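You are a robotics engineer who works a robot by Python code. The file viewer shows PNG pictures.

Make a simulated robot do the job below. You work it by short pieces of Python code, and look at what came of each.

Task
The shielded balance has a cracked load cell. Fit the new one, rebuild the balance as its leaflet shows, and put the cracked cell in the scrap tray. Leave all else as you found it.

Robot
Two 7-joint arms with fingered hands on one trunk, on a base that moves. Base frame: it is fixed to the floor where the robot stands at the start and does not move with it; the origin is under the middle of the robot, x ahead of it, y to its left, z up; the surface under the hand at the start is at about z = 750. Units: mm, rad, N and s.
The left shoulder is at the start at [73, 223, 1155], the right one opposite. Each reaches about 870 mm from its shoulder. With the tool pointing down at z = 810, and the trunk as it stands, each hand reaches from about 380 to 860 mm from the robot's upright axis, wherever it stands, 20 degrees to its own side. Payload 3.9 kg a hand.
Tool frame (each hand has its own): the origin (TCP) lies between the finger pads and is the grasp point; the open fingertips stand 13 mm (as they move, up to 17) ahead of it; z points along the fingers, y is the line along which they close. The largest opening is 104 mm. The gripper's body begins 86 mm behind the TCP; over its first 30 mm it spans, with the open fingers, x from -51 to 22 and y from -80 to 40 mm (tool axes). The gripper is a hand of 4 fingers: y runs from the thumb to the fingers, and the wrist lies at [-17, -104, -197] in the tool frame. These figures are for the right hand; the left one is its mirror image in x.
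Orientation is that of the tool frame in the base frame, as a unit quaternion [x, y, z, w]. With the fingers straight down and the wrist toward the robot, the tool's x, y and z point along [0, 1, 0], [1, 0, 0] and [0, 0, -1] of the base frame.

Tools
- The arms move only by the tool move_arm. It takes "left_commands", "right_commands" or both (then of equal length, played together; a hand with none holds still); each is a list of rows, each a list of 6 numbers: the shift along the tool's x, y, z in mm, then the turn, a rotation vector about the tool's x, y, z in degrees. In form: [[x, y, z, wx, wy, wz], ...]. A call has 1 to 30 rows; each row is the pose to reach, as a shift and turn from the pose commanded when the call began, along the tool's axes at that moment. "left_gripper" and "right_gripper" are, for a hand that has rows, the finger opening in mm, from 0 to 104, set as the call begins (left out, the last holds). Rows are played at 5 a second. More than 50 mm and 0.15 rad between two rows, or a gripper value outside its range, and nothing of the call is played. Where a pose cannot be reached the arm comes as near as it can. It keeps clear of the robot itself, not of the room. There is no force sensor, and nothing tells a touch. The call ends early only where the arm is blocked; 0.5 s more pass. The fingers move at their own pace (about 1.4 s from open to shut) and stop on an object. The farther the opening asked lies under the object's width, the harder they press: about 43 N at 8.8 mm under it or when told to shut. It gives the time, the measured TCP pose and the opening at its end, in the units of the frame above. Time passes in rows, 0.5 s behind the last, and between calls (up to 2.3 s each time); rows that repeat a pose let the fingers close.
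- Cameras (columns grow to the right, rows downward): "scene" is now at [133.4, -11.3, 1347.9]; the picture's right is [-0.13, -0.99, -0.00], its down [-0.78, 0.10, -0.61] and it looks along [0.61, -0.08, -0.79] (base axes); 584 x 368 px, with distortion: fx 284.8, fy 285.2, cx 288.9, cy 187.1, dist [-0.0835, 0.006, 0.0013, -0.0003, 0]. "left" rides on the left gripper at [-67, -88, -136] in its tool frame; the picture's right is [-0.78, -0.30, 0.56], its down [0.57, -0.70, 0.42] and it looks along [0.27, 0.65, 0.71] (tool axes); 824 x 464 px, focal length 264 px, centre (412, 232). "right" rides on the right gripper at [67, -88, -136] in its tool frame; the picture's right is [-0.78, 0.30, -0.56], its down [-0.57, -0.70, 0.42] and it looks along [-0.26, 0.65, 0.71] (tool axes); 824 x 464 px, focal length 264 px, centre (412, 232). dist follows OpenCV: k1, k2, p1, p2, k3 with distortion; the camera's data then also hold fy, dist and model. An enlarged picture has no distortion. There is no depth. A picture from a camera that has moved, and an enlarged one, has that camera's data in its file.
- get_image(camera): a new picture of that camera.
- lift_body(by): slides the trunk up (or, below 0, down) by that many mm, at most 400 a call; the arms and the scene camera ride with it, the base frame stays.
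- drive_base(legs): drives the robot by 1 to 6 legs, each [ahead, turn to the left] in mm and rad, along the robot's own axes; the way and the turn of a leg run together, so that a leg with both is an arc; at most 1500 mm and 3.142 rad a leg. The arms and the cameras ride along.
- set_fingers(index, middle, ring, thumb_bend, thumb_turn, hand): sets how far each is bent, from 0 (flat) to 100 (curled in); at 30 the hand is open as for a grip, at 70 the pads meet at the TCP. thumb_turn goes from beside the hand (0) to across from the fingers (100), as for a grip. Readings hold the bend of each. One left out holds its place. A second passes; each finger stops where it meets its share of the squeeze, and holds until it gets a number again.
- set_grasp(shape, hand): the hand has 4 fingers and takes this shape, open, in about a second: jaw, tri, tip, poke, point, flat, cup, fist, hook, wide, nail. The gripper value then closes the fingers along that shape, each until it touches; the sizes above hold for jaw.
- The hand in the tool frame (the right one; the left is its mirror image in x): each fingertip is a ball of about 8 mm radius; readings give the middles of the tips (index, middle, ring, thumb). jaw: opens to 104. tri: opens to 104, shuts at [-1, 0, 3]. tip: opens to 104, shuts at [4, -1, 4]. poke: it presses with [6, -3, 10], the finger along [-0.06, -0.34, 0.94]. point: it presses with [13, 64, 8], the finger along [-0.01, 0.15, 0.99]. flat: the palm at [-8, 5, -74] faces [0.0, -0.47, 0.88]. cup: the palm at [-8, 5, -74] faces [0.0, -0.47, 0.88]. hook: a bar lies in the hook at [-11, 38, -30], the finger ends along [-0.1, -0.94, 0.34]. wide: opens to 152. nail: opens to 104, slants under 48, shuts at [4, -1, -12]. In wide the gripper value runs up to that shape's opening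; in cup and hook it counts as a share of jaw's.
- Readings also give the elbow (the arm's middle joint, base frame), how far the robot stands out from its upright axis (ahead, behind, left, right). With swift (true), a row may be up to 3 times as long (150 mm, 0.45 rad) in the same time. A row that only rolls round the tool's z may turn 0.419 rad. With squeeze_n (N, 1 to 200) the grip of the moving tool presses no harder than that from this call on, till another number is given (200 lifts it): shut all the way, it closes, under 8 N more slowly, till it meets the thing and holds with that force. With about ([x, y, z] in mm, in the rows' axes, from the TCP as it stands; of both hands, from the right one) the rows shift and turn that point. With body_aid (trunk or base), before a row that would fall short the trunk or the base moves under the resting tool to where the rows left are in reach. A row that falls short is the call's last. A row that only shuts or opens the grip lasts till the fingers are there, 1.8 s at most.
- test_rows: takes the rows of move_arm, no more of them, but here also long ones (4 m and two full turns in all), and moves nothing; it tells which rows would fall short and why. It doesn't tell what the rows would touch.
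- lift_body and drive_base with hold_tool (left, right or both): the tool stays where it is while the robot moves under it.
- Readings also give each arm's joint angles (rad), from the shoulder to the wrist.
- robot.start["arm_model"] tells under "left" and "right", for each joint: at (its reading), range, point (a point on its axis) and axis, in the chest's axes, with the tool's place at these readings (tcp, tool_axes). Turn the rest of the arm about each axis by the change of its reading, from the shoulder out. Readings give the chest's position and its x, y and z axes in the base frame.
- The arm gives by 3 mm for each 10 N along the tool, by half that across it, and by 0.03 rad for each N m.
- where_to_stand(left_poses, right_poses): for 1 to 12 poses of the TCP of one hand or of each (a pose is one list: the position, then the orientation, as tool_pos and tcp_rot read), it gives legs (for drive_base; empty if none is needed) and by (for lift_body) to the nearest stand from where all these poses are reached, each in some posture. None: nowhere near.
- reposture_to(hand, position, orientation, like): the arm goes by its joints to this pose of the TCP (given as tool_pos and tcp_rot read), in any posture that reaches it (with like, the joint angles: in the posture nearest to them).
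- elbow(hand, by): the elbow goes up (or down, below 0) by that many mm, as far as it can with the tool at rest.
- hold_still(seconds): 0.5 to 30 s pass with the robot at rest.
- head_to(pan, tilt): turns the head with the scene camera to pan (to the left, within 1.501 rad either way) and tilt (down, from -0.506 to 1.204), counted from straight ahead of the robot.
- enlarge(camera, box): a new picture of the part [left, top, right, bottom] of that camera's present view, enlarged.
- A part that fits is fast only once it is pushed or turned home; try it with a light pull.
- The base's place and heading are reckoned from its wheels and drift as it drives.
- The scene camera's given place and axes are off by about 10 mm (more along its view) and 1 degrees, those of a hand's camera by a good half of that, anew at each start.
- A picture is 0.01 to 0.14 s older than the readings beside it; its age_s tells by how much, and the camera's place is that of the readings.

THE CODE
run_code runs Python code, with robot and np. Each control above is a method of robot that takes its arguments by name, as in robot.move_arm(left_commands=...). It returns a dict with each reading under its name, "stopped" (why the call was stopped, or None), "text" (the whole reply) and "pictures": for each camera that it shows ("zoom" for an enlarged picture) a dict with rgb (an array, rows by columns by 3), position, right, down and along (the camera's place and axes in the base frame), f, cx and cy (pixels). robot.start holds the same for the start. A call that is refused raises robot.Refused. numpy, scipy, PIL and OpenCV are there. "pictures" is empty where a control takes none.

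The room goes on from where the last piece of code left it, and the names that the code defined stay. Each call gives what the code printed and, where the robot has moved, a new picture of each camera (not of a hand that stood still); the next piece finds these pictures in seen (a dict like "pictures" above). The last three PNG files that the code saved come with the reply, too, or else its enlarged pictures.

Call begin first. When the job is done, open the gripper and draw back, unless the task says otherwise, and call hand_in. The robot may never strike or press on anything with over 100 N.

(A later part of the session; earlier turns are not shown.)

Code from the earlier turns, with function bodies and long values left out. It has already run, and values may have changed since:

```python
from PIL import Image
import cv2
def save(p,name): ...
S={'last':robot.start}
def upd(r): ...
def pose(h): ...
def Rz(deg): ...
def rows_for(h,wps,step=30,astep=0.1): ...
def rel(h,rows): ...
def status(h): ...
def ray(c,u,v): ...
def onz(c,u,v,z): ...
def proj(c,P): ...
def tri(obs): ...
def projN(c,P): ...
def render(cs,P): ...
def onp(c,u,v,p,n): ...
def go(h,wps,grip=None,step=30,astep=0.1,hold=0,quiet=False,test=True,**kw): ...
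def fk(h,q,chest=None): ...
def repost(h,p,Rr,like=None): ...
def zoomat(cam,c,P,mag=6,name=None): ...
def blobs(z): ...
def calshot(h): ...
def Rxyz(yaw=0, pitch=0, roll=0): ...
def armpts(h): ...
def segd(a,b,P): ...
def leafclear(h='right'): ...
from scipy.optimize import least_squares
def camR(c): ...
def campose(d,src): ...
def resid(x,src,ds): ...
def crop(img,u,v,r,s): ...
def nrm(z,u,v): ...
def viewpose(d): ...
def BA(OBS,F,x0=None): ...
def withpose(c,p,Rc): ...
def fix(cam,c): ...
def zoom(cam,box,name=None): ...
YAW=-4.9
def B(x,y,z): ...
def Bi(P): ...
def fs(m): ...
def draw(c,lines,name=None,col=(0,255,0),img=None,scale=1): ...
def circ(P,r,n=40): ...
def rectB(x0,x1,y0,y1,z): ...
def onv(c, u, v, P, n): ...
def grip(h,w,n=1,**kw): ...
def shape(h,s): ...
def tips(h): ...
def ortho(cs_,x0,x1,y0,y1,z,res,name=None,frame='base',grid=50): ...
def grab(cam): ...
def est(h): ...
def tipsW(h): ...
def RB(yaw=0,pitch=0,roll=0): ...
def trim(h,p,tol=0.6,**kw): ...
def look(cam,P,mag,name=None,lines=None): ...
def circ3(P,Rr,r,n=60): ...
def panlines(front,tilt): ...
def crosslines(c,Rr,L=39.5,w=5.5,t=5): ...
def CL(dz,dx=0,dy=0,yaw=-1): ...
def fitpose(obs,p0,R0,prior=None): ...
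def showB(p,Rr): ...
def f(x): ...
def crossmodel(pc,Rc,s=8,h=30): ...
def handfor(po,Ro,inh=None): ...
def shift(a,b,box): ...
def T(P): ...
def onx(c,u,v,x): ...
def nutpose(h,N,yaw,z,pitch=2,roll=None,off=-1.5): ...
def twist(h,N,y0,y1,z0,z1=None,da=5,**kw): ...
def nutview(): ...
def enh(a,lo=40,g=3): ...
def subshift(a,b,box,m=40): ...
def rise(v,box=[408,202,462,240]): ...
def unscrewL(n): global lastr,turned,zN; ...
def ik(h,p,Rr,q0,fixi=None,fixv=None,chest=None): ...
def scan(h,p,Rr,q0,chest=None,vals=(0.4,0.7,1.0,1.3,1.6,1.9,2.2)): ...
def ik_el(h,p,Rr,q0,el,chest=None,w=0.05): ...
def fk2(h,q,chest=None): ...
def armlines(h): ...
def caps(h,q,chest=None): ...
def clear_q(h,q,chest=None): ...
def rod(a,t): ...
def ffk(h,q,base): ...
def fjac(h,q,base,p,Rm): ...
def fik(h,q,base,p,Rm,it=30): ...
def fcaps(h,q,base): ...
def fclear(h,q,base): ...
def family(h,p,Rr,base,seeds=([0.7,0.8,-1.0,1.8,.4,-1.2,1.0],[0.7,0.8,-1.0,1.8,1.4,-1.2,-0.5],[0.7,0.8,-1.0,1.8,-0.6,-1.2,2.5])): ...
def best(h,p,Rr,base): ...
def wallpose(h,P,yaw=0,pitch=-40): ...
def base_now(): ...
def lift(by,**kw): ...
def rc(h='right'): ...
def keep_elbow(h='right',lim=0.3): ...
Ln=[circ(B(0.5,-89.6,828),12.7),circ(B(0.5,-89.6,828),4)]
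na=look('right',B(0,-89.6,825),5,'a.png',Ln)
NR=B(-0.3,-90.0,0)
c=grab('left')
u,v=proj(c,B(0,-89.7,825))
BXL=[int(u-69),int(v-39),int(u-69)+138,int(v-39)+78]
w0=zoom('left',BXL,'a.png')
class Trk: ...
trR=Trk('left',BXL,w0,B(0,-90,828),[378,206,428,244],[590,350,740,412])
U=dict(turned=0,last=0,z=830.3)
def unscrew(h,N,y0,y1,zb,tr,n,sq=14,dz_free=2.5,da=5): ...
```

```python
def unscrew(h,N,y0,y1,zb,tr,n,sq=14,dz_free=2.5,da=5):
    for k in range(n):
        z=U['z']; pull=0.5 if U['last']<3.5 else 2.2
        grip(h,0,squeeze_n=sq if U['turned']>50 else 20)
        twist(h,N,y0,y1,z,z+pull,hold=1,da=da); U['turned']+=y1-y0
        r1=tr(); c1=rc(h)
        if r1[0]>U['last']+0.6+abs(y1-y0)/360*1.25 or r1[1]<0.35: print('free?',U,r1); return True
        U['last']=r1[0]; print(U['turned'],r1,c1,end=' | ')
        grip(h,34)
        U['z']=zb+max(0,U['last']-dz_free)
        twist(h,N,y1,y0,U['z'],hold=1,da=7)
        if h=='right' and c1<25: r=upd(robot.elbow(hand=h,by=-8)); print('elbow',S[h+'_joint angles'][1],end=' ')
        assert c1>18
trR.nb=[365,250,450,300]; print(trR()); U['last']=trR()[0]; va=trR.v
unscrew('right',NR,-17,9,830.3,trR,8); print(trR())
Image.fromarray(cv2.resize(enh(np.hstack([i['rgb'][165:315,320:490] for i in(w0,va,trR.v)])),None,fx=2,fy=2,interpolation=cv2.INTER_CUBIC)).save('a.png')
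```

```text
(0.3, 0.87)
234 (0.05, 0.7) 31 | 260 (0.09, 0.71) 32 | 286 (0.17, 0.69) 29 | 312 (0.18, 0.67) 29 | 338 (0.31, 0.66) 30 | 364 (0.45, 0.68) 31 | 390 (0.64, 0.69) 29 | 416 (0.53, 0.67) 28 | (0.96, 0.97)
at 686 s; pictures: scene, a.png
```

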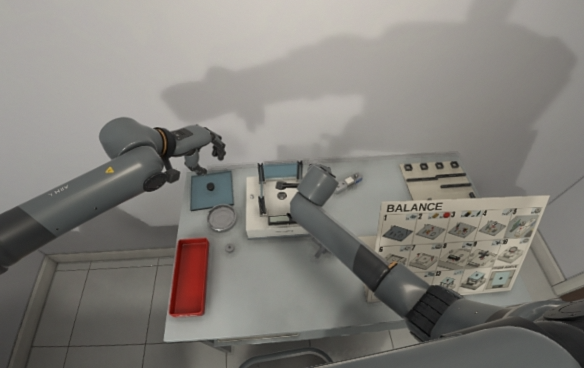

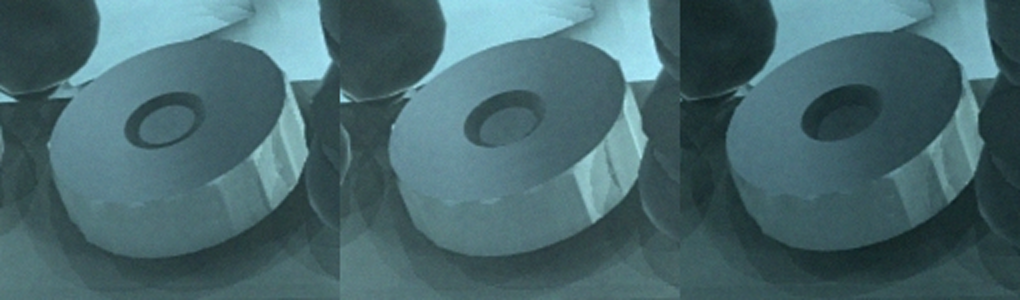

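```python
U['last']=0.55
fr=unscrew('right',NR,-17,9,830.3,trR,26); print(fr); save(trR.v,'a.png')
```

```text
442 (0.08, 0.66) 30 | free? {'turned': 468, 'last': 0.08, 'z': 830.3} (0.78, 0.66)
True
at 695 s; pictures: scene, right, a.png
```

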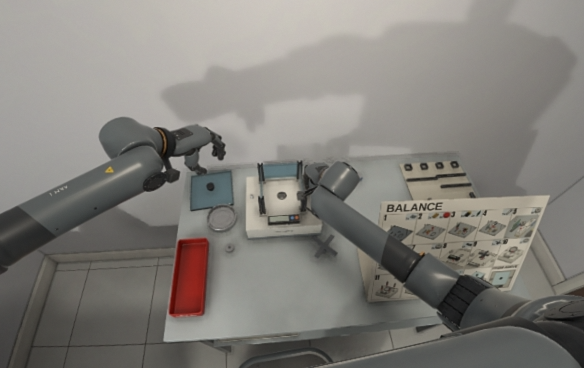

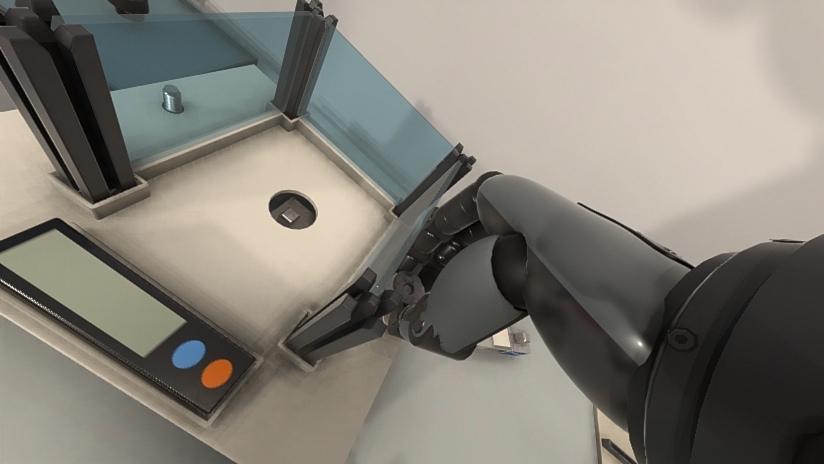

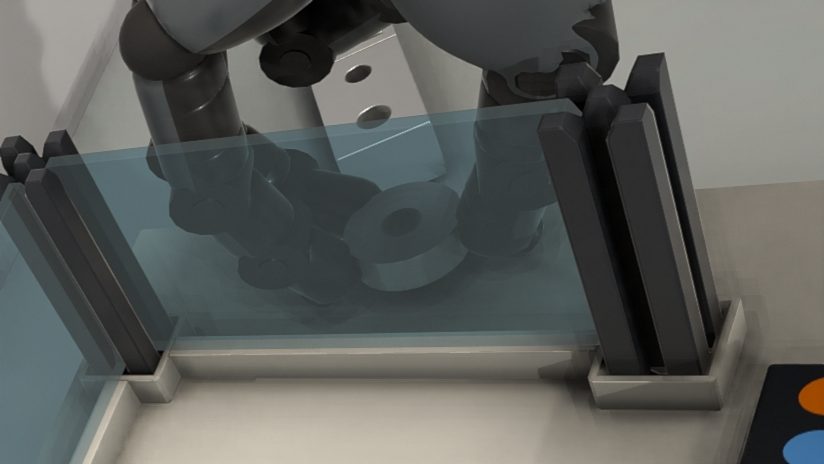

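```python
class Trk:
    def __init__(s,cam,box,ref,P,nutbox,refbox,r0=0):
        s.cam,s.box,s.ref,s.nb,s.rb,s.r0=cam,box,ref,nutbox,refbox,r0; s.up=proj(ref,np.array(P)+[0,0,1])-proj(ref,P)
    def __call__(s):
        s.v=zoom(s.cam,s.box); b=subshift(s.ref,s.v,s.rb)
        g=lambda z:cv2.GaussianBlur(cv2.cvtColor(z['rgb'],cv2.COLOR_RGB2GRAY).astype(np.float32),(0,0),0.8)
        ga,gb=g(s.ref),g(s.v); x0,y0,x1,y1=s.nb; sz=(x1-x0,y1-y0); c=np.array([(x0+x1-1)/2,(y0+y1-1)/2])
        T_=cv2.getRectSubPix(ga,sz,tuple(c)); T_=(T_-T_.mean())/T_.std(); pp=np.array([-s.up[1],s.up[0]]); bst=(-1,0)
        for r in np.arange(-7,9,0.08):
            for l in(-0.3,0,0.3):
                I=cv2.getRectSubPix(gb,sz,tuple(c+b[:2]+r*s.up+l*pp)); v=((I-I.mean())*T_).mean()/(I.std()+1e-6)
                if v>bst[0]: bst=(v,r)
        return round(float(bst[1]+s.r0),2),round(float(bst[0]),2)
trR=Trk('left',BXL,trR.v,B(0,-90,829),[376,202,428,242],[590,350,740,412],1.15); print(trR()); U['last']=1.15
grip('right',34); twist('right',NR,9,-17,830.3,hold=1,da=7)
fr=unscrew('right',NR,-17,9,830.3,trR,26); print(fr); save(trR.v,'a.png')
```

```text
(1.11, 1.0)
494 (1.11, 0.99) 30 | 520 (1.27, 1.0) 29 | 546 (1.19, 1.0) 30 | 572 (1.43, 0.99) 30 | 598 (1.59, 0.99) 29 | 624 (1.59, 0.98) 29 | 650 (1.75, 0.98) 29 | 676 (1.83, 0.98) 29 | 702 (1.83, 0.99) 30 | 728 (1.99, 0.98) 28 | 754 (2.07, 0.99) 28 | 780 (2.15, 0.98) 28 | 806 (2.15, 0.98) 30 | 832 (2.31, 0.97) 28 | 858 (2.47, 0.98) 28 | 884 (2.39, 0.98) 29 | 910 (2.39, 0.98) 30 | 936 (2.63, 0.98) 30 | 962 (2.71, 0.98) 31 | 988 (2.79, 0.98) 28 | 1014 (2.87, 0.98) 28 | 1040 (2.79, 0.98) 29 | 1066 (2.95, 0.98) 29 | 1092 (3.11, 0.98) 29 | 1118 (3.19, 0.98) 27 | 1144 (3.27, 0.98) 28 | None
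at 854 s; pictures: scene, right, a.png
```

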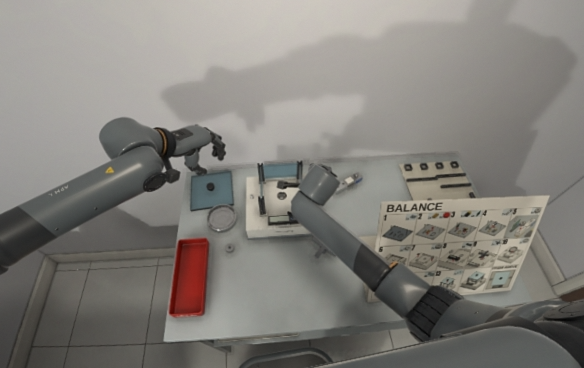

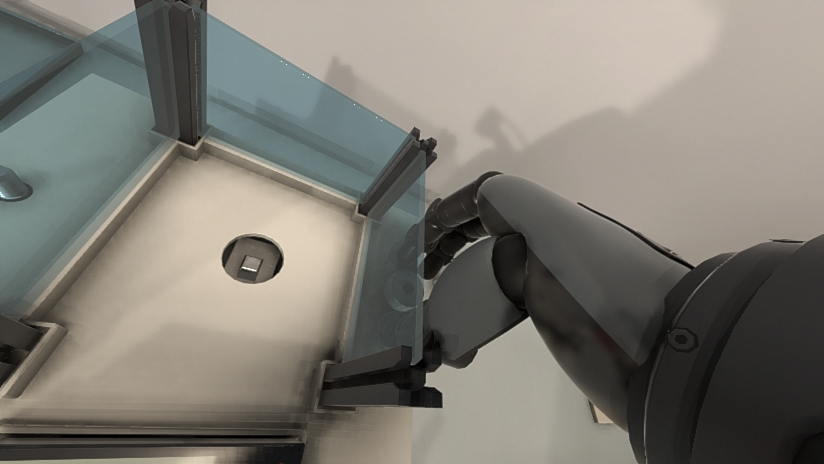

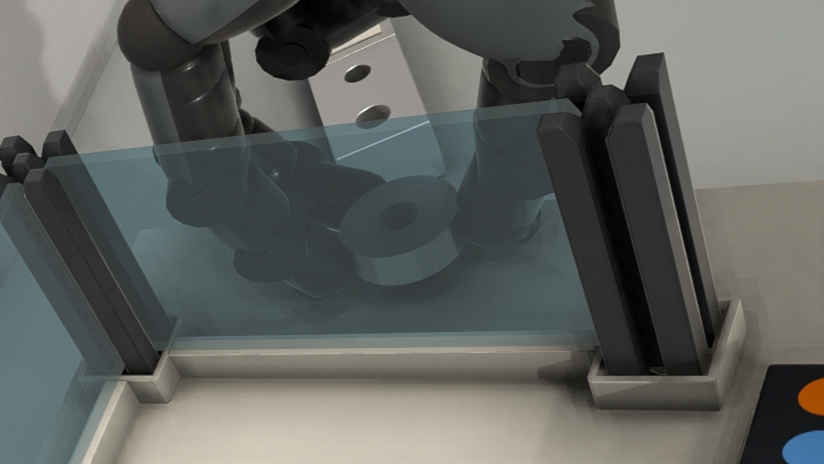

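```python
fr=unscrew('right',NR,-17,9,830.3,trR,28); print(fr); save(trR.v,'a.png'); tips('right')
```

```text
1170 (3.43, 0.98) 29 | 1196 (3.35, 0.98) 29 | 1222 (3.43, 0.97) 30 | 1248 (3.67, 0.97) 27 | 1274 (3.75, 0.97) 29 | 1300 (3.75, 0.98) 30 | 1326 (3.91, 0.98) 32 | 1352 (3.83, 0.98) 28 | 1378 (3.99, 0.98) 30 | 1404 (4.07, 0.98) 29 | 1430 (4.15, 0.98) 29 | 1456 (4.39, 0.97) 28 | 1482 (4.39, 0.98) 30 | 1508 (4.39, 0.98) 30 | 1534 (4.55, 0.98) 30 | 1560 (4.55, 0.98) 29 | 1586 (5.19, 0.94) 29 | 1612 (5.67, 0.94) 30 | 1638 (5.11, 0.86) 30 | free? {'turned': 1664, 'last': 5.11, 'z': 832.91} (5.91, 0.86)
True
right tri w 15.1 bend [64.0, 68.0, 100.0, 61.0, 100.0] tips [[8.4, 14.5, 4.3], [-10.8, 10.5, 2.7], [-29.4, -4.1, -63.4], [0.1, -20.3, 3.2]]
at 967 s; pictures: scene, right, a.png
```

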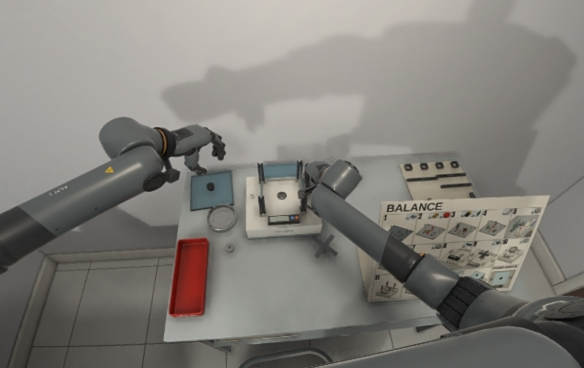

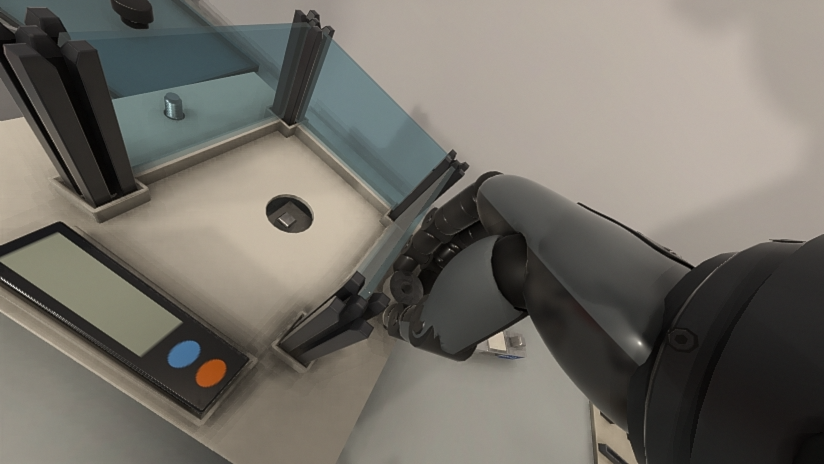

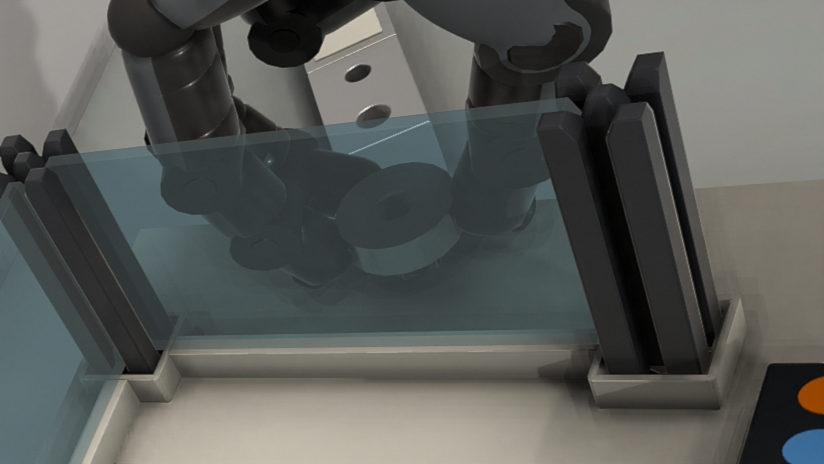

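```python
z=U['z']+2.2
go('right',[nutpose('right',NR,9,z+4)],step=1.5,hold=1); print(trR()); tips('right')
go('right',[nutpose('right',NR,9,z+16)],step=2,hold=1); tips('right')
twist('right',NR,9,-10,z+16,z+30,hold=1)
look('right',B(0,-89.7,850),5,'a.png');look('left',B(0,-89.7,838),6,'b.png')
q0=np.array(S['right_joint angles'])
for P in([560,-222,764.],[590,-225,764.]):
  for yaw in(-10,-20,-30):
    F=family('right',np.array(P),RB(yaw),base_now(),seeds=(q0,)); F.sort(key=lambda q:abs(q[1]-0.22))
    print(P,yaw,[(q,int(fclear('right',q,base_now()))) for q in F[:1]])
```

```text
right pos [ 590.8 -160.5  838.9] err [ 0.02  0.04 -0.21] aerr [-0.2 -0.1 -0.2] w 15.1 q [0.213, 0.394, -0.599, 1.485, 0.058, -0.857, 0.679] t 967.9
(8.87, 0.86)
right tri w 15.1 bend [64.0, 68.0, 100.0, 61.0, 100.0] tips [[8.4, 14.5, 4.3], [-10.8, 10.1, 3.3], [-29.4, -4.1, -63.4], [0.1, -20.3, 3.2]]
right pos [ 591.2 -161.1  852.1] err [ 0.42 -0.56  0.99] aerr [-0.2 -0.1 -0.2] w 15.0 q [0.211, 0.407, -0.59, 1.525, 0.072, -0.89, 0.67] t 969.3
right tri w 15.0 bend [64.0, 68.0, 100.0, 61.0, 100.0] tips [[8.4, 14.5, 4.3], [-11.9, 10.5, 3.9], [-29.4, -4.1, -63.4], [-0.3, -20.0, 2.8]]
[560, -222, 764.0] -10 [(array([ 0.11,  0.24, -0.46,  1.27, -0.26, -0.8 ,  0.94]), 21)]
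[560, -222, 764.0] -20 [(array([ 0.14,  0.25, -0.52,  1.24, -0.33, -0.9 ,  1.19]), 29)]
[560, -222, 764.0] -30 [(array([ 0.18,  0.25, -0.57,  1.2 , -0.35, -1.02,  1.41]), 35)]
[590, -225, 764.0] -10 [(array([ 0.21,  0.23, -0.45,  1.14, -0.22, -0.77,  0.93]), 13)]
[590, -225, 764.0] -20 [(array([ 0.24,  0.23, -0.51,  1.11, -0.29, -0.87,  1.19]), 20)]
[590, -225, 764.0] -30 [(array([ 0.28,  0.23, -0.57,  1.07, -0.32, -0.98,  1.4 ]), 26)]
at 971 s; pictures: scene, right, a.png, b.png
```

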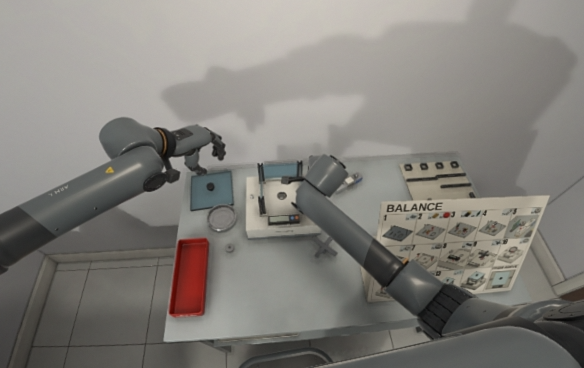

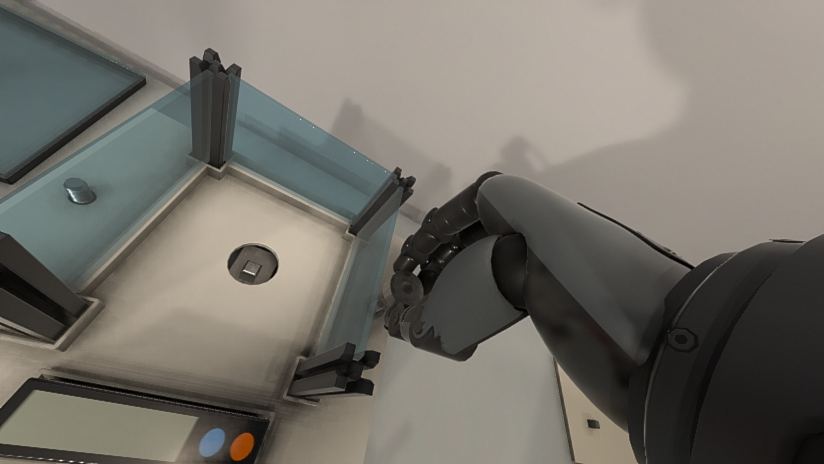

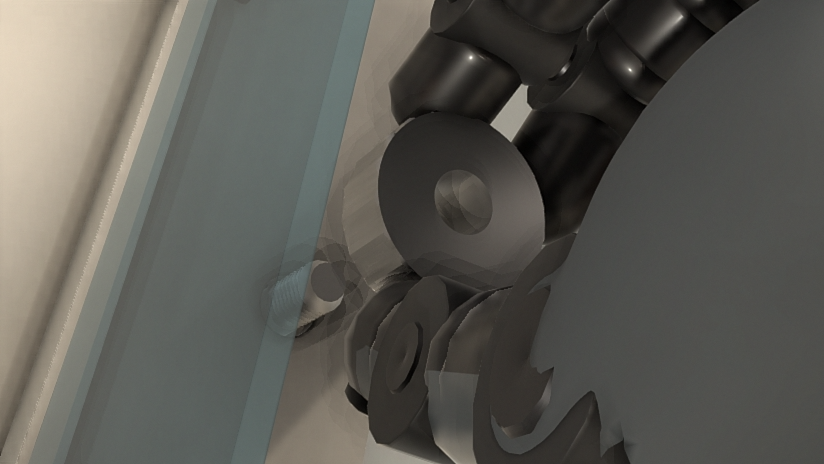

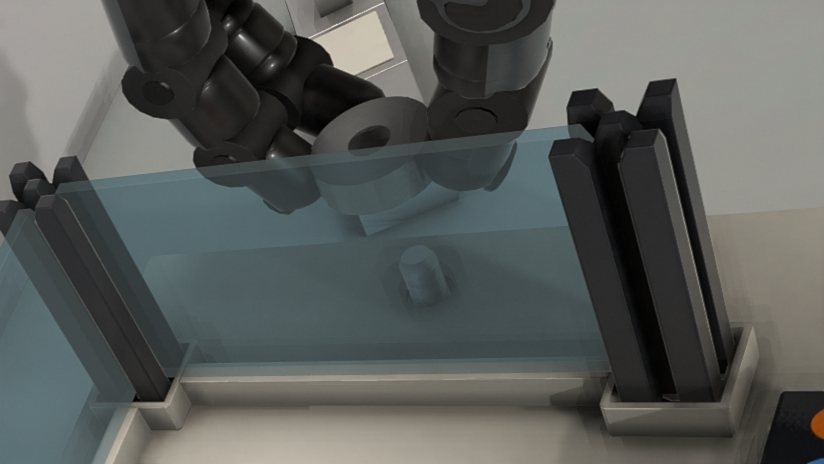

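```python
go('left',[(np.array([560,330,1030.]),Rxyz(-60,10))],hold=0)
go('right',[nutpose('right',NR,-10,960)],step=12); print(rc())
RPn=RB(25,0,0)
go('right',[(np.array([570,-20,960.]),RB(5)),(np.array([565,121,950.]),RPn)],step=15); print(rc())
go('right',[(np.array([565,121,800.]),RPn)],step=12,hold=3); tips('right')
Lp=[circ([564,120.5,767.7],45.3),circ([564,120.5,757],42.3)]
look('right',[564,120.5,770],3,'a.png',Lp);look('left',[564,120.5,770],4,'b.png',Lp);
```

```text
left pos [ 560.6  334.  1030.3] err [0.6 4.  0.3] aerr [0.1 0.2 0.2] w 36.8 q [0.529, 1.426, -0.7, 1.67, 2.155, -0.833, -1.035] t 972.9
right pos [ 590.2 -162.9  959.4] err [-0.53 -1.86 -0.6 ] aerr [-0.2  0.   0.2] w 14.0 q [0.236, 0.3, -0.49, 1.752, -0.115, -1.33, 0.874] t 974.9
86
right pos [566.2 121.  947.2] err [ 1.2  0.  -2.8] aerr [-0.2 -0.1 -0.1] w 14.1 q [0.71, 0.164, -1.072, 1.435, 0.185, -1.182, 0.941] t 979.3
118
right pos [565.7 120.8 800.7] err [ 0.7 -0.2  0.7] aerr [-0.  -0.3  0.3] w 14.1 q [0.658, 0.005, -1.199, 0.913, 0.056, -0.763, 1.056] t 983.0
right tri w 14.1 bend [64.0, 67.0, 100.0, 61.0, 100.0] tips [[8.4, 14.5, 4.3], [-11.9, 10.5, 3.9], [-29.4, -4.1, -63.4], [-1.8, -19.6, 3.2]]
at 983 s; pictures: scene, right, left, a.png, b.png
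```

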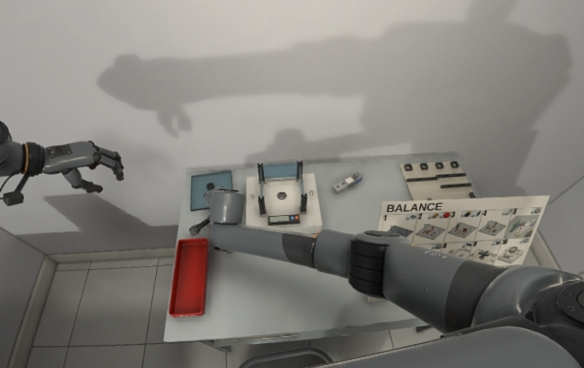

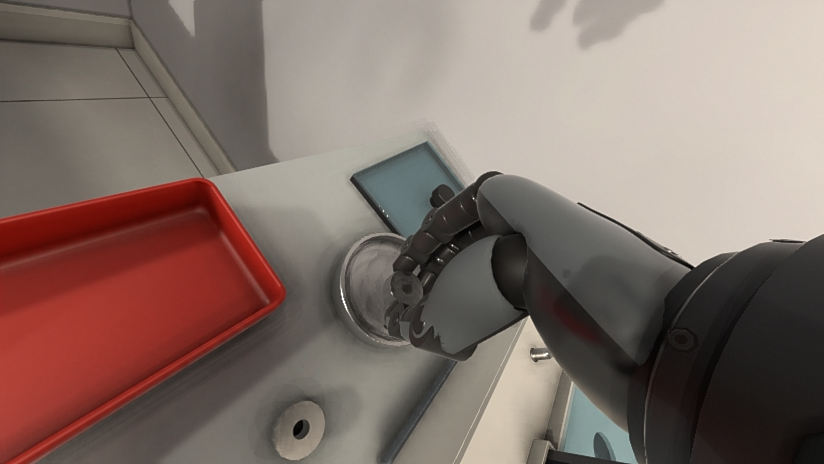

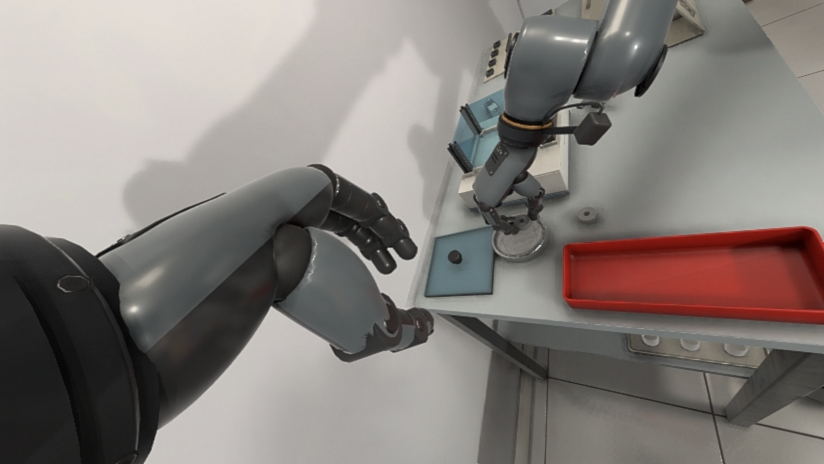

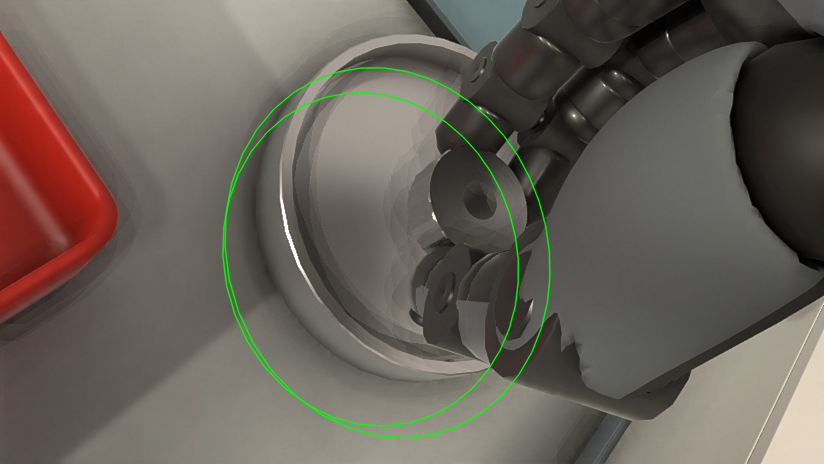

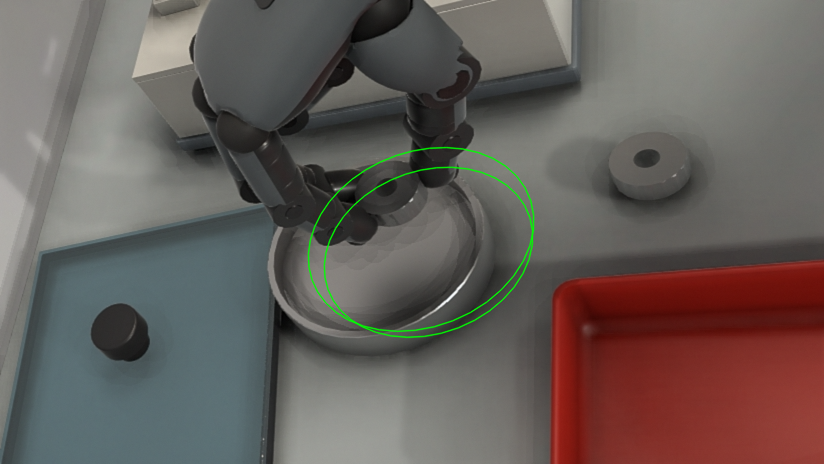

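```python
def fitcirc(cs_pts,z,r):
    P=np.array([onz(c,u,v,z)[:2] for c,u,v in cs_pts])
    s=least_squares(lambda x:np.linalg.norm(P-x,axis=1)-r,P.mean(0)); print('circ',s.x,s.fun.round(1)); return np.r_[s.x,z]
pa=look('right',[564,120.5,770],3);pb=look('left',[564,120.5,770],4)
PAN=fitcirc([(pa,400,35),(pa,281,180),(pa,301,285),(pa,360,352),(pa,440,374),(pa,320,75)],767.7,45.3)
fitcirc([(pb,268,270),(pb,350,337),(pb,440,313),(pb,484,235),(pb,455,175)],767.7,45.3)
draw(pa,[circ(PAN,45.3)],'a.png');draw(pb,[circ(PAN,45.3)],'b.png');
```

```text
circ [580.41 121.45] [ 0.7 -0.8  0.9  0.8 -0.9 -0.6]
circ [581.98 121.77] [ 0.7 -1.1  1.2 -0.1 -0.1]
at 983 s; pictures: a.png, b.png
```

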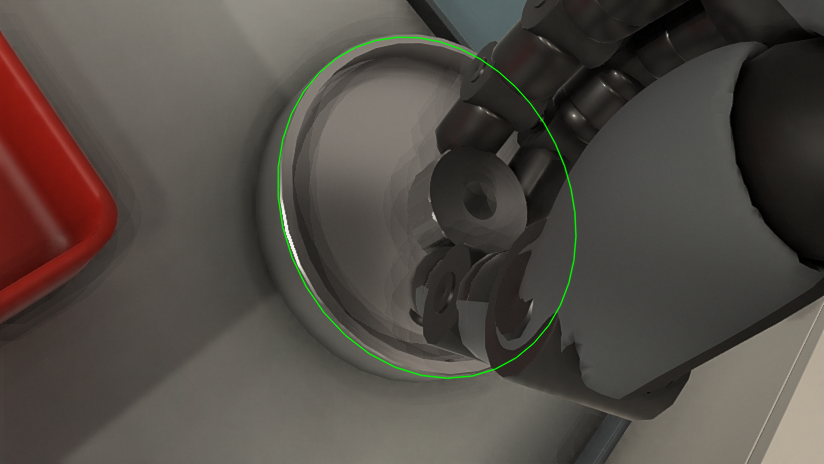

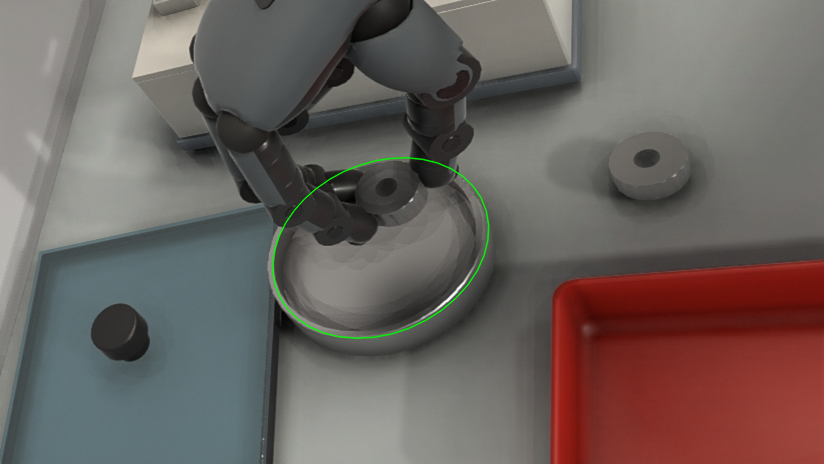

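```python
print('knob',onz(pb,119,328,779.5),'lid corners',onz(pb,41,252,760),onz(pb,272,206,760))
go('right',[(np.array([580,121.5,785.]),RPn)],step=8,hold=2)
go('right',[(np.array([580,121.5,771.3]),RPn)],step=3,hold=2)
grip('right',0,squeeze_n=4); grip('right',31); tips('right')
go('right',[(np.array([580,121.5,805.]),RPn)],step=6,hold=1)
pa=look('right',[580,121.5,770],4,'a.png',[circ(PAN,45.3)]);pb=look('left',[580,121.5,770],5,'b.png',[circ(PAN,45.3)])
go('right',[(np.array([570,110,960.]),RPn),(np.array([570,-120,1000.]),RB(0))],step=20); print(rc())
```

```text
knob [694.83 152.31 779.5 ] lid corners [767.18  82.46 760.  ] [631.86  83.52 760.  ]
right pos [580.8 119.6 785.9] err [ 0.8 -1.9  0.9] aerr [-0.  -0.3  0.3] w 14.1 q [0.723, -0.059, -1.243, 0.723, 0.112, -0.653, 1.079] t 984.0
right pos [580.3 120.5 770.8] err [ 0.3 -1.  -0.5] aerr [-0.  -0.3  0.3] w 14.0 q [0.799, -0.07, -1.445, 0.637, 0.216, -0.579, 1.218] t 985.5
right tri w 31.2 bend [58.0, 58.0, 96.0, 58.0, 100.0] tips [[8.8, 24.5, 4.6], [-11.0, 23.0, 4.1], [-30.3, -7.4, -55.0], [-0.2, -24.7, 3.6]]
right pos [579.1 121.1 805.3] err [-0.9 -0.4  0.3] aerr [-0.  -0.3  0.3] w 31.1 q [0.843, 0.065, -1.473, 0.895, 0.262, -0.71, 1.25] t 989.3
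right pos [ 567.5 -120.6  997.3] err [-2.5 -0.6 -2.7] aerr [ 0.1 -0.1 -0. ] w 31.1 q [0.707, 0.904, -1.105, 1.99, 0.389, -1.292, 1.374] t 993.8
124
at 994 s; pictures: scene, right, a.png, b.png
```

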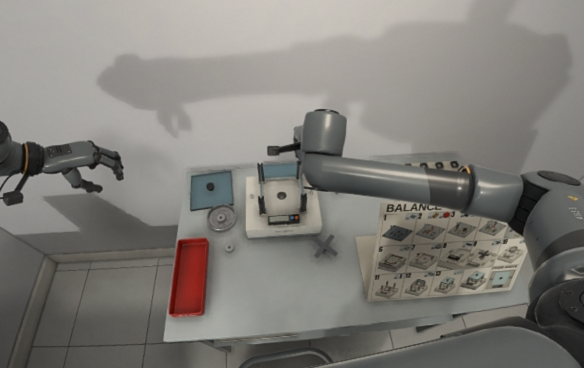

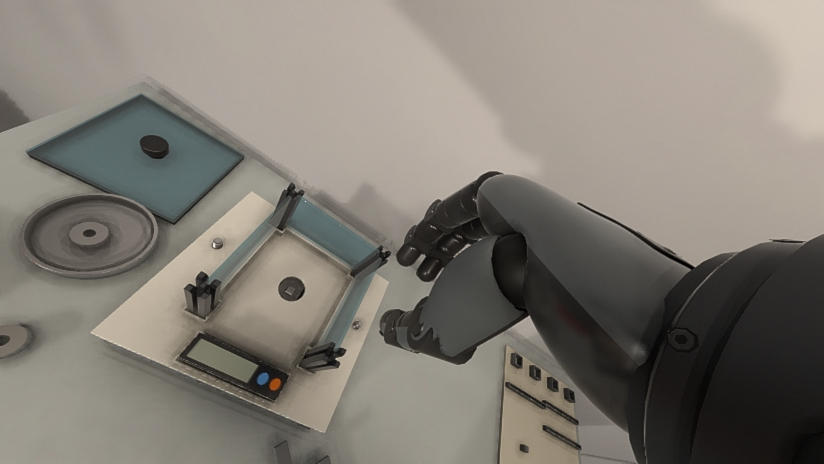

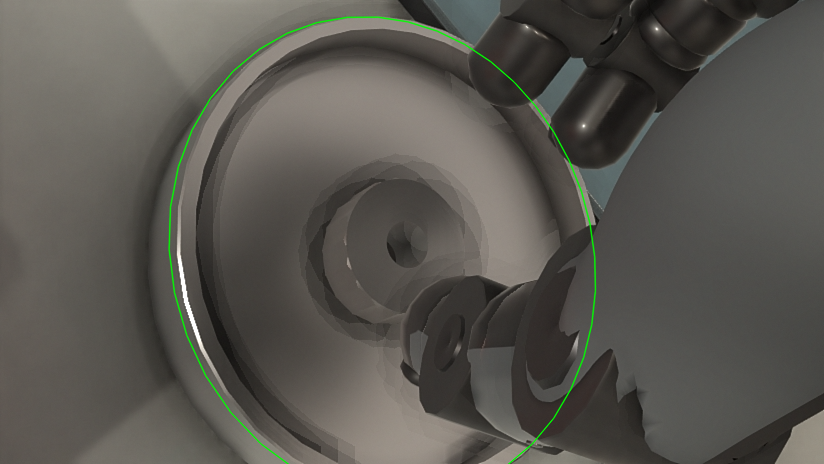

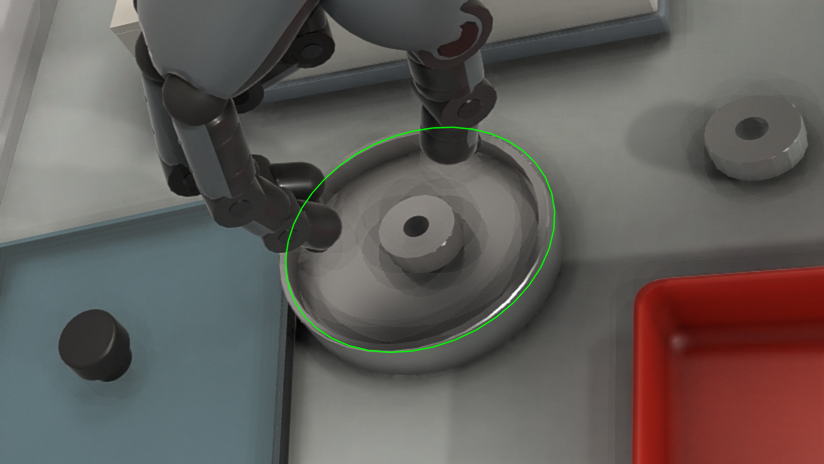

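```python
for h in('left','right'):
    shape(h,'jaw'); grip(h,104,squeeze_n=200)
    upd(robot.set_fingers(index=20,middle=20,ring=20,thumb_bend=10,thumb_turn=0,hand=h)); tips(h)
for z in(1290,1336):
    for h,Ps in(('right',[B(-10,-115,795),B(-10,-115,885),[345,-95,885],[345,-95,783]]),('left',[B(-10,115,795),B(-10,115,885),[365,135,885],[365,135,783]])):
        for P in Ps:
            b=[0,0,z,0];F=family(h,*wallpose(h,P),b,seeds=([0.7,0.9,-1.0,1.8,.4,-1.2,0.0],[0.7,0.9,-1.0,1.8,1.0,-1.2,2.0],[0.7,0.9,-0.5,1.8,-0.6,-1.2,-1.5])); F.sort(key=lambda q:abs(q[1]-0.8))
            print(z,h,np.round(P),len(F),[(q,int(fclear(h,q,b))) for q in F[:1]],'q2 range',(min(q[1] for q in F).round(2),max(q[1] for q in F).round(2)) if F else '')
```

```text
left fingers w 138.6 bend [22.0, 20.0, 20.0, 10.0, 42.0] tips [[-12.5, 69.3, -1.6], [11.3, 75.9, -0.2], [36.5, 73.6, -5.1], [-78.7, -66.0, -33.8]]
right fingers w 142.5 bend [21.0, 20.0, 20.0, 7.0, 44.0] tips [[13.9, 72.7, -4.3], [-11.3, 75.2, 1.8], [-36.1, 71.8, -5.0], [77.3, -68.1, -32.4]]
1290 right [ 577. -185.  795.] 21 [(array([ 1.32,  0.8 , -1.83,  1.5 ,  1.57, -0.88,  2.62]), 92)] q2 range (np.float64(0.22), np.float64(0.82))
1290 right [ 577. -185.  885.] 21 [(array([ 0.84,  0.82, -0.97,  1.66,  1.17, -1.5 ,  2.56]), 89)] q2 range (np.float64(0.22), np.float64(0.96))
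1290 right [345 -95 885] 1 [(array([ 0.23,  0.61, -0.89,  2.37,  0.61, -1.89,  2.89]), 131)] q2 range (np.float64(0.61), np.float64(0.61))
1290 right [345 -95 783] 7 [(array([ 0.21,  0.66, -1.05,  2.14,  0.51, -1.58,  2.87]), 119)] q2 range (np.float64(0.23), np.float64(0.66))
1290 left [597.  44. 795.] 18 [(array([ 1.24,  0.43, -1.6 ,  1.21,  1.46, -1.08,  2.54]), 259)] q2 range (np.float64(0.17), np.float64(0.43))
1290 left [597.  44. 885.] 18 [(array([ 1.41,  0.58, -1.61,  1.43,  1.59, -1.15,  2.6 ]), 287)] q2 range (np.float64(0.2), np.float64(0.58))
1290 left [365 135 885] 8 [(array([ 0.24,  0.76, -0.81,  2.39,  0.74, -1.81,  2.68]), 343)] q2 range (np.float64(0.61), np.float64(1.07))
1290 left [365 135 783] 15 [(array([ 0.23,  0.79, -1.01,  2.16,  0.62, -1.51,  2.65]), 333)] q2 range (np.float64(0.17), np.float64(0.99))
1336 right [ 577. -185.  795.] 21 [(array([ 1.1 ,  0.73, -1.63,  1.37,  1.4 , -0.95,  2.57]), 86)] q2 range (np.float64(0.21), np.float64(0.73))
1336 right [ 577. -185.  885.] 21 [(array([ 1.61,  0.79, -2.11,  1.59,  1.83, -0.75,  2.6 ]), 136)] q2 range (np.float64(0.22), np.float64(0.9))
1336 right [345 -95 885] 6 [(array([ 0.22,  0.65, -0.97,  2.28,  0.56, -1.74,  2.88]), 131)] q2 range (np.float64(0.28), np.float64(0.65))
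1336 right [345 -95 783] 8 [(array([ 0.22,  0.65, -1.12,  2.01,  0.48, -1.45,  2.86]), 119)] q2 range (np.float64(0.16), np.float64(0.65))
1336 left [597.  44. 795.] 15 [(array([ 1.16,  0.33, -1.6 ,  1.04,  1.43, -1.03,  2.47]), 257)] q2 range (np.float64(0.17), np.float64(0.33))
1336 left [597.  44. 885.] 18 [(array([ 1.32,  0.51, -1.61,  1.34,  1.52, -1.11,  2.58]), 286)] q2 range (np.float64(0.19), np.float64(0.51))
1336 left [365 135 885] 12 [(array([ 0.23,  0.79, -0.9 ,  2.29,  0.68, -1.67,  2.66]), 343)] q2 range (np.float64(0.32), np.float64(1.05))
1336 left [365 135 783] 14 [(array([ 0.32,  0.81, -1.17,  2.04,  0.62, -1.34,  2.7 ]), 333)] q2 range (np.float64(0.18), np.float64(0.91))
at 999 s; pictures: scene, right, left
```

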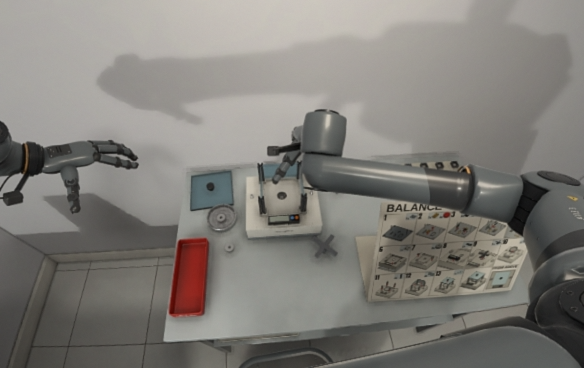

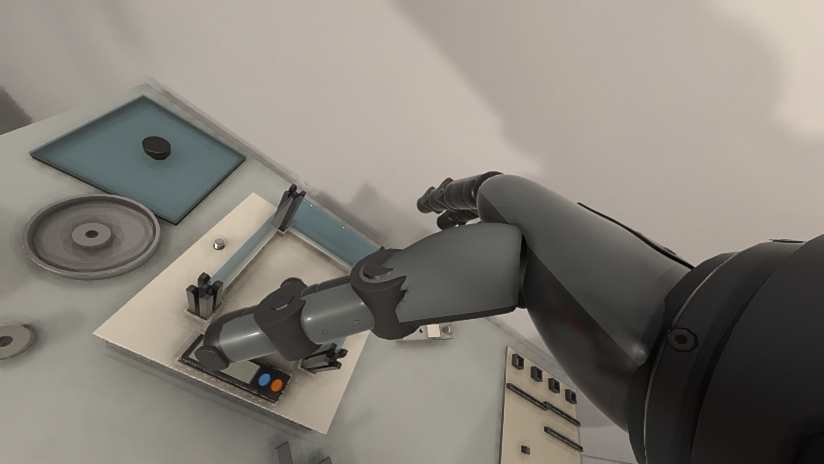

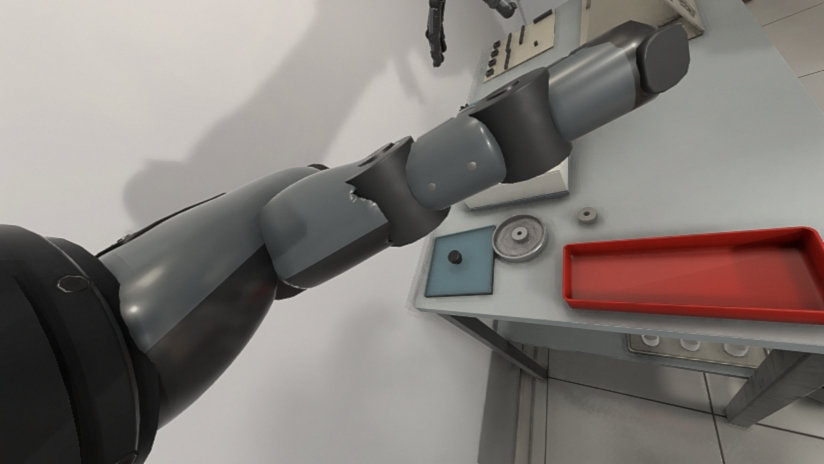

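```python
ims=[]
for tb,tt in((10,0),(60,0),(100,0),(100,60)):
    for k in range(2): upd(robot.set_fingers(thumb_bend=tb,thumb_turn=tt,hand='left'))
    tips('left'); ims.append(grab('left')['rgb'])
Image.fromarray(np.vstack([np.hstack(ims[:2]),np.hstack(ims[2:])])).save('a.png')
```

```text
left fingers w 155.0 bend [22.0, 20.0, 20.0, 4.0, 0.0] tips [[-12.5, 69.3, -1.6], [11.3, 75.9, -0.2], [36.5, 73.6, -5.1], [-108.0, -43.1, -86.7]]
left fingers w 108.0 bend [21.0, 20.0, 20.0, 58.0, 0.0] tips [[-12.6, 70.3, -2.1], [11.3, 75.9, -0.2], [36.5, 73.6, -5.1], [-95.8, 2.7, -65.1]]
left fingers w 49.4 bend [21.0, 20.0, 20.0, 100.0, 0.0] tips [[-13.3, 70.3, -2.5], [11.3, 75.9, -0.2], [36.5, 73.6, -5.1], [-41.2, 43.5, -54.2]]
left fingers w 36.0 bend [20.0, 20.0, 20.0, 100.0, 61.0] tips [[-14.1, 71.4, -2.8], [11.3, 75.9, -0.2], [36.5, 73.6, -5.1], [-27.6, 34.8, -36.5]]
at 1007 s; pictures: scene, right, left, a.png
```

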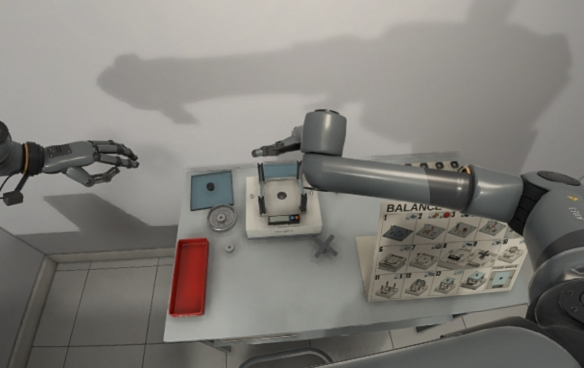

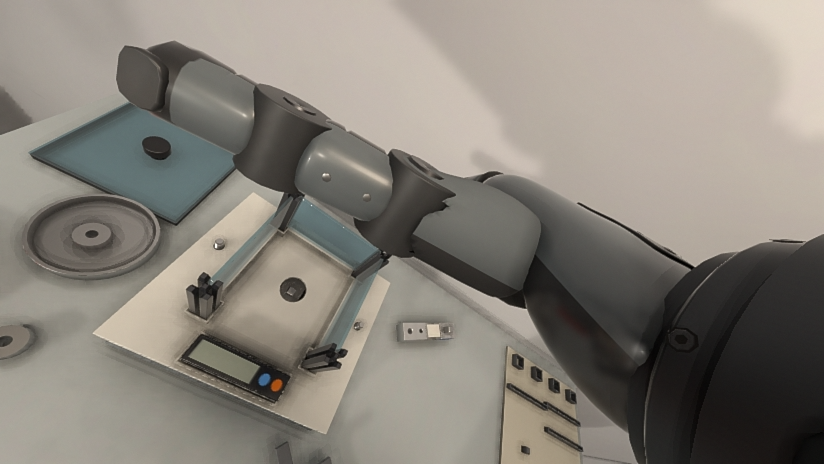

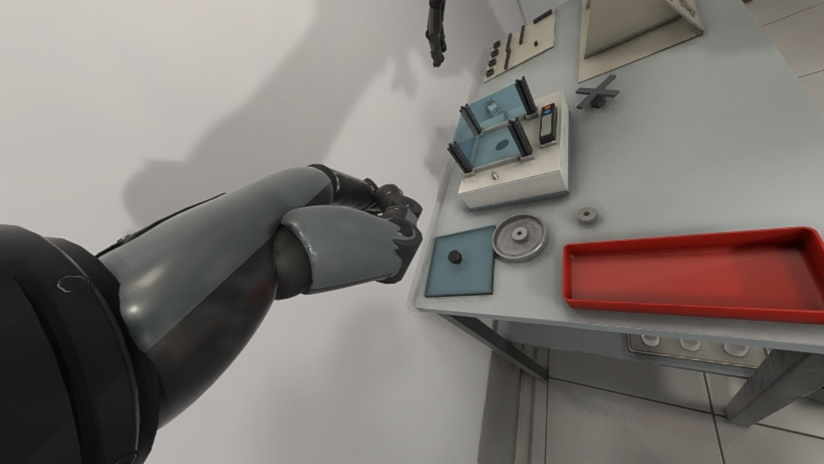

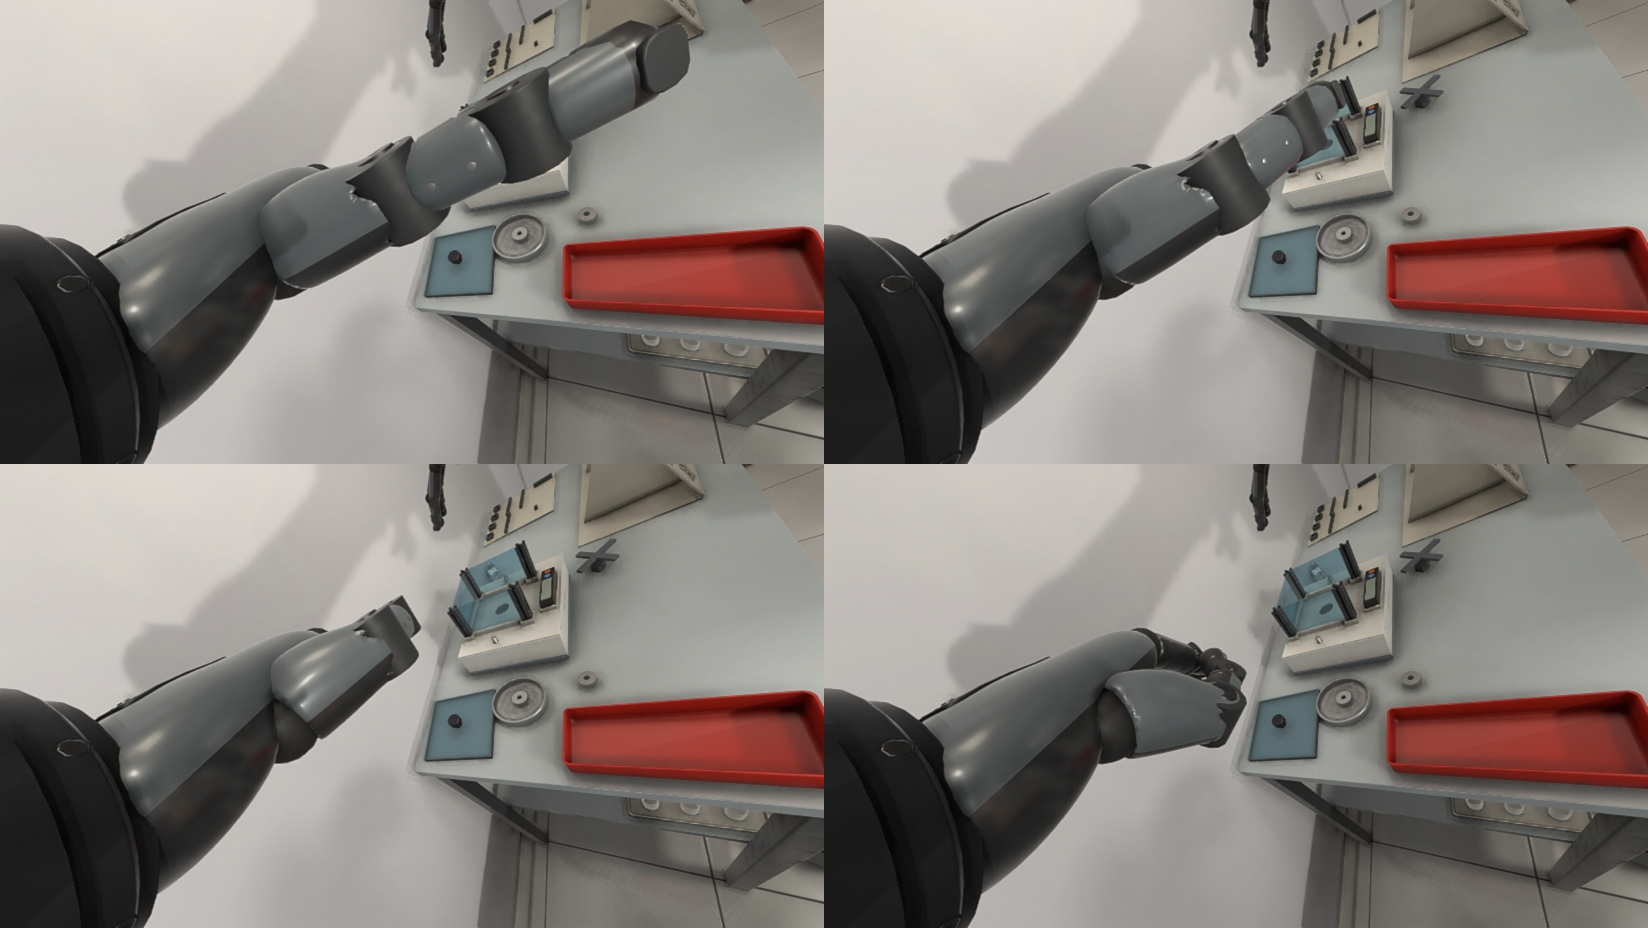

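```python
WY={'right':-80,'left':80}
def Rwall(h,yaw=0,pitch=-40): return RB(WY[h]+yaw,pitch)
BEND={h:np.array([20.,20,20]) for h in('left','right')}
def inward(h):
    s=1 if h=='right' else -1
    return s*(Rz(-YAW)*Rwall(h)).apply(np.array(S[h+'_fingertips'])[:3])[:,1]
for h in('left','right'):
    upd(robot.set_fingers(thumb_bend=100,thumb_turn=0,hand=h))
    for it in range(2):
        d=inward(h); BEND[h]=np.round(BEND[h]+(d.mean()-d)/1.47,1)
        upd(robot.set_fingers(index=BEND[h][0],middle=BEND[h][1],ring=BEND[h][2],hand=h))
        print(h,BEND[h],inward(h))
    tips(h)
TIPC={h:np.array(S[h+'_fingertips'])[:3].mean(0) for h in('left','right')}; print(TIPC)
def wallpose(h,P,yaw=0):
    Rr=Rwall(h,yaw); return np.array(P)-Rr.apply(TIPC[h]),Rr
lift(-25)
go('right',[(np.array([570,-150,1010.]),RB(-40,-20)),wallpose('right',B(-20,-140,950))],hold=1); print(rc())
go('left',[(np.array([560,200,1020.]),RB(0,-20)),wallpose('left',B(-20,140,950))],hold=1)
```

```text
left [15.9 20.1 24. ] [-61.91 -59.35 -58.25]
left [17.3 19.8 22.9] [-60.28 -61.02 -61.87]
left fingers w 48.9 bend [18.0, 19.0, 22.0, 100.0, 0.0] tips [[-13.9, 76.9, -7.4], [11.5, 77.4, -1.0], [35.6, 71.3, -3.0], [-41.2, 42.9, -54.0]]
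right [17.5 19.2 23.3] [-59.68 -60.67 -59.89]
right [17.2 19.6 23.2] [-59.68 -60.67 -59.89]
right fingers w 48.8 bend [16.0, 19.0, 23.0, 100.0, 0.0] tips [[14.0, 77.3, -6.0], [-11.0, 77.8, -0.1], [-36.2, 68.7, -2.8], [41.3, 42.8, -53.1]]
{'left': array([11.07, 75.2 , -3.8 ]), 'right': array([-11.07,  74.6 ,  -2.97])}
[0.1, 0.8, 1317.4] [559.7, 333.2, 1005.9] [568.5, -120.8, 974.4] [-768.0, 172.0]
right pos [ 571.  -148.7  995.1] err [-0.16  0.28 -0.58] aerr [-0.2  0.3 -0.1] w 48.8 q [0.618, 0.684, -0.592, 1.756, 0.976, -1.799, 2.278] t 1017.8
93
left pos [585.3  10.  996.2] err [0.75 0.68 0.77] aerr [ 0.1 -0.1 -0.2] w 49.3 q [1.03, 0.59, -1.042, 1.562, 1.206, -1.578, 2.377] t 1023.3
at 1023 s; pictures: scene, right, left
```

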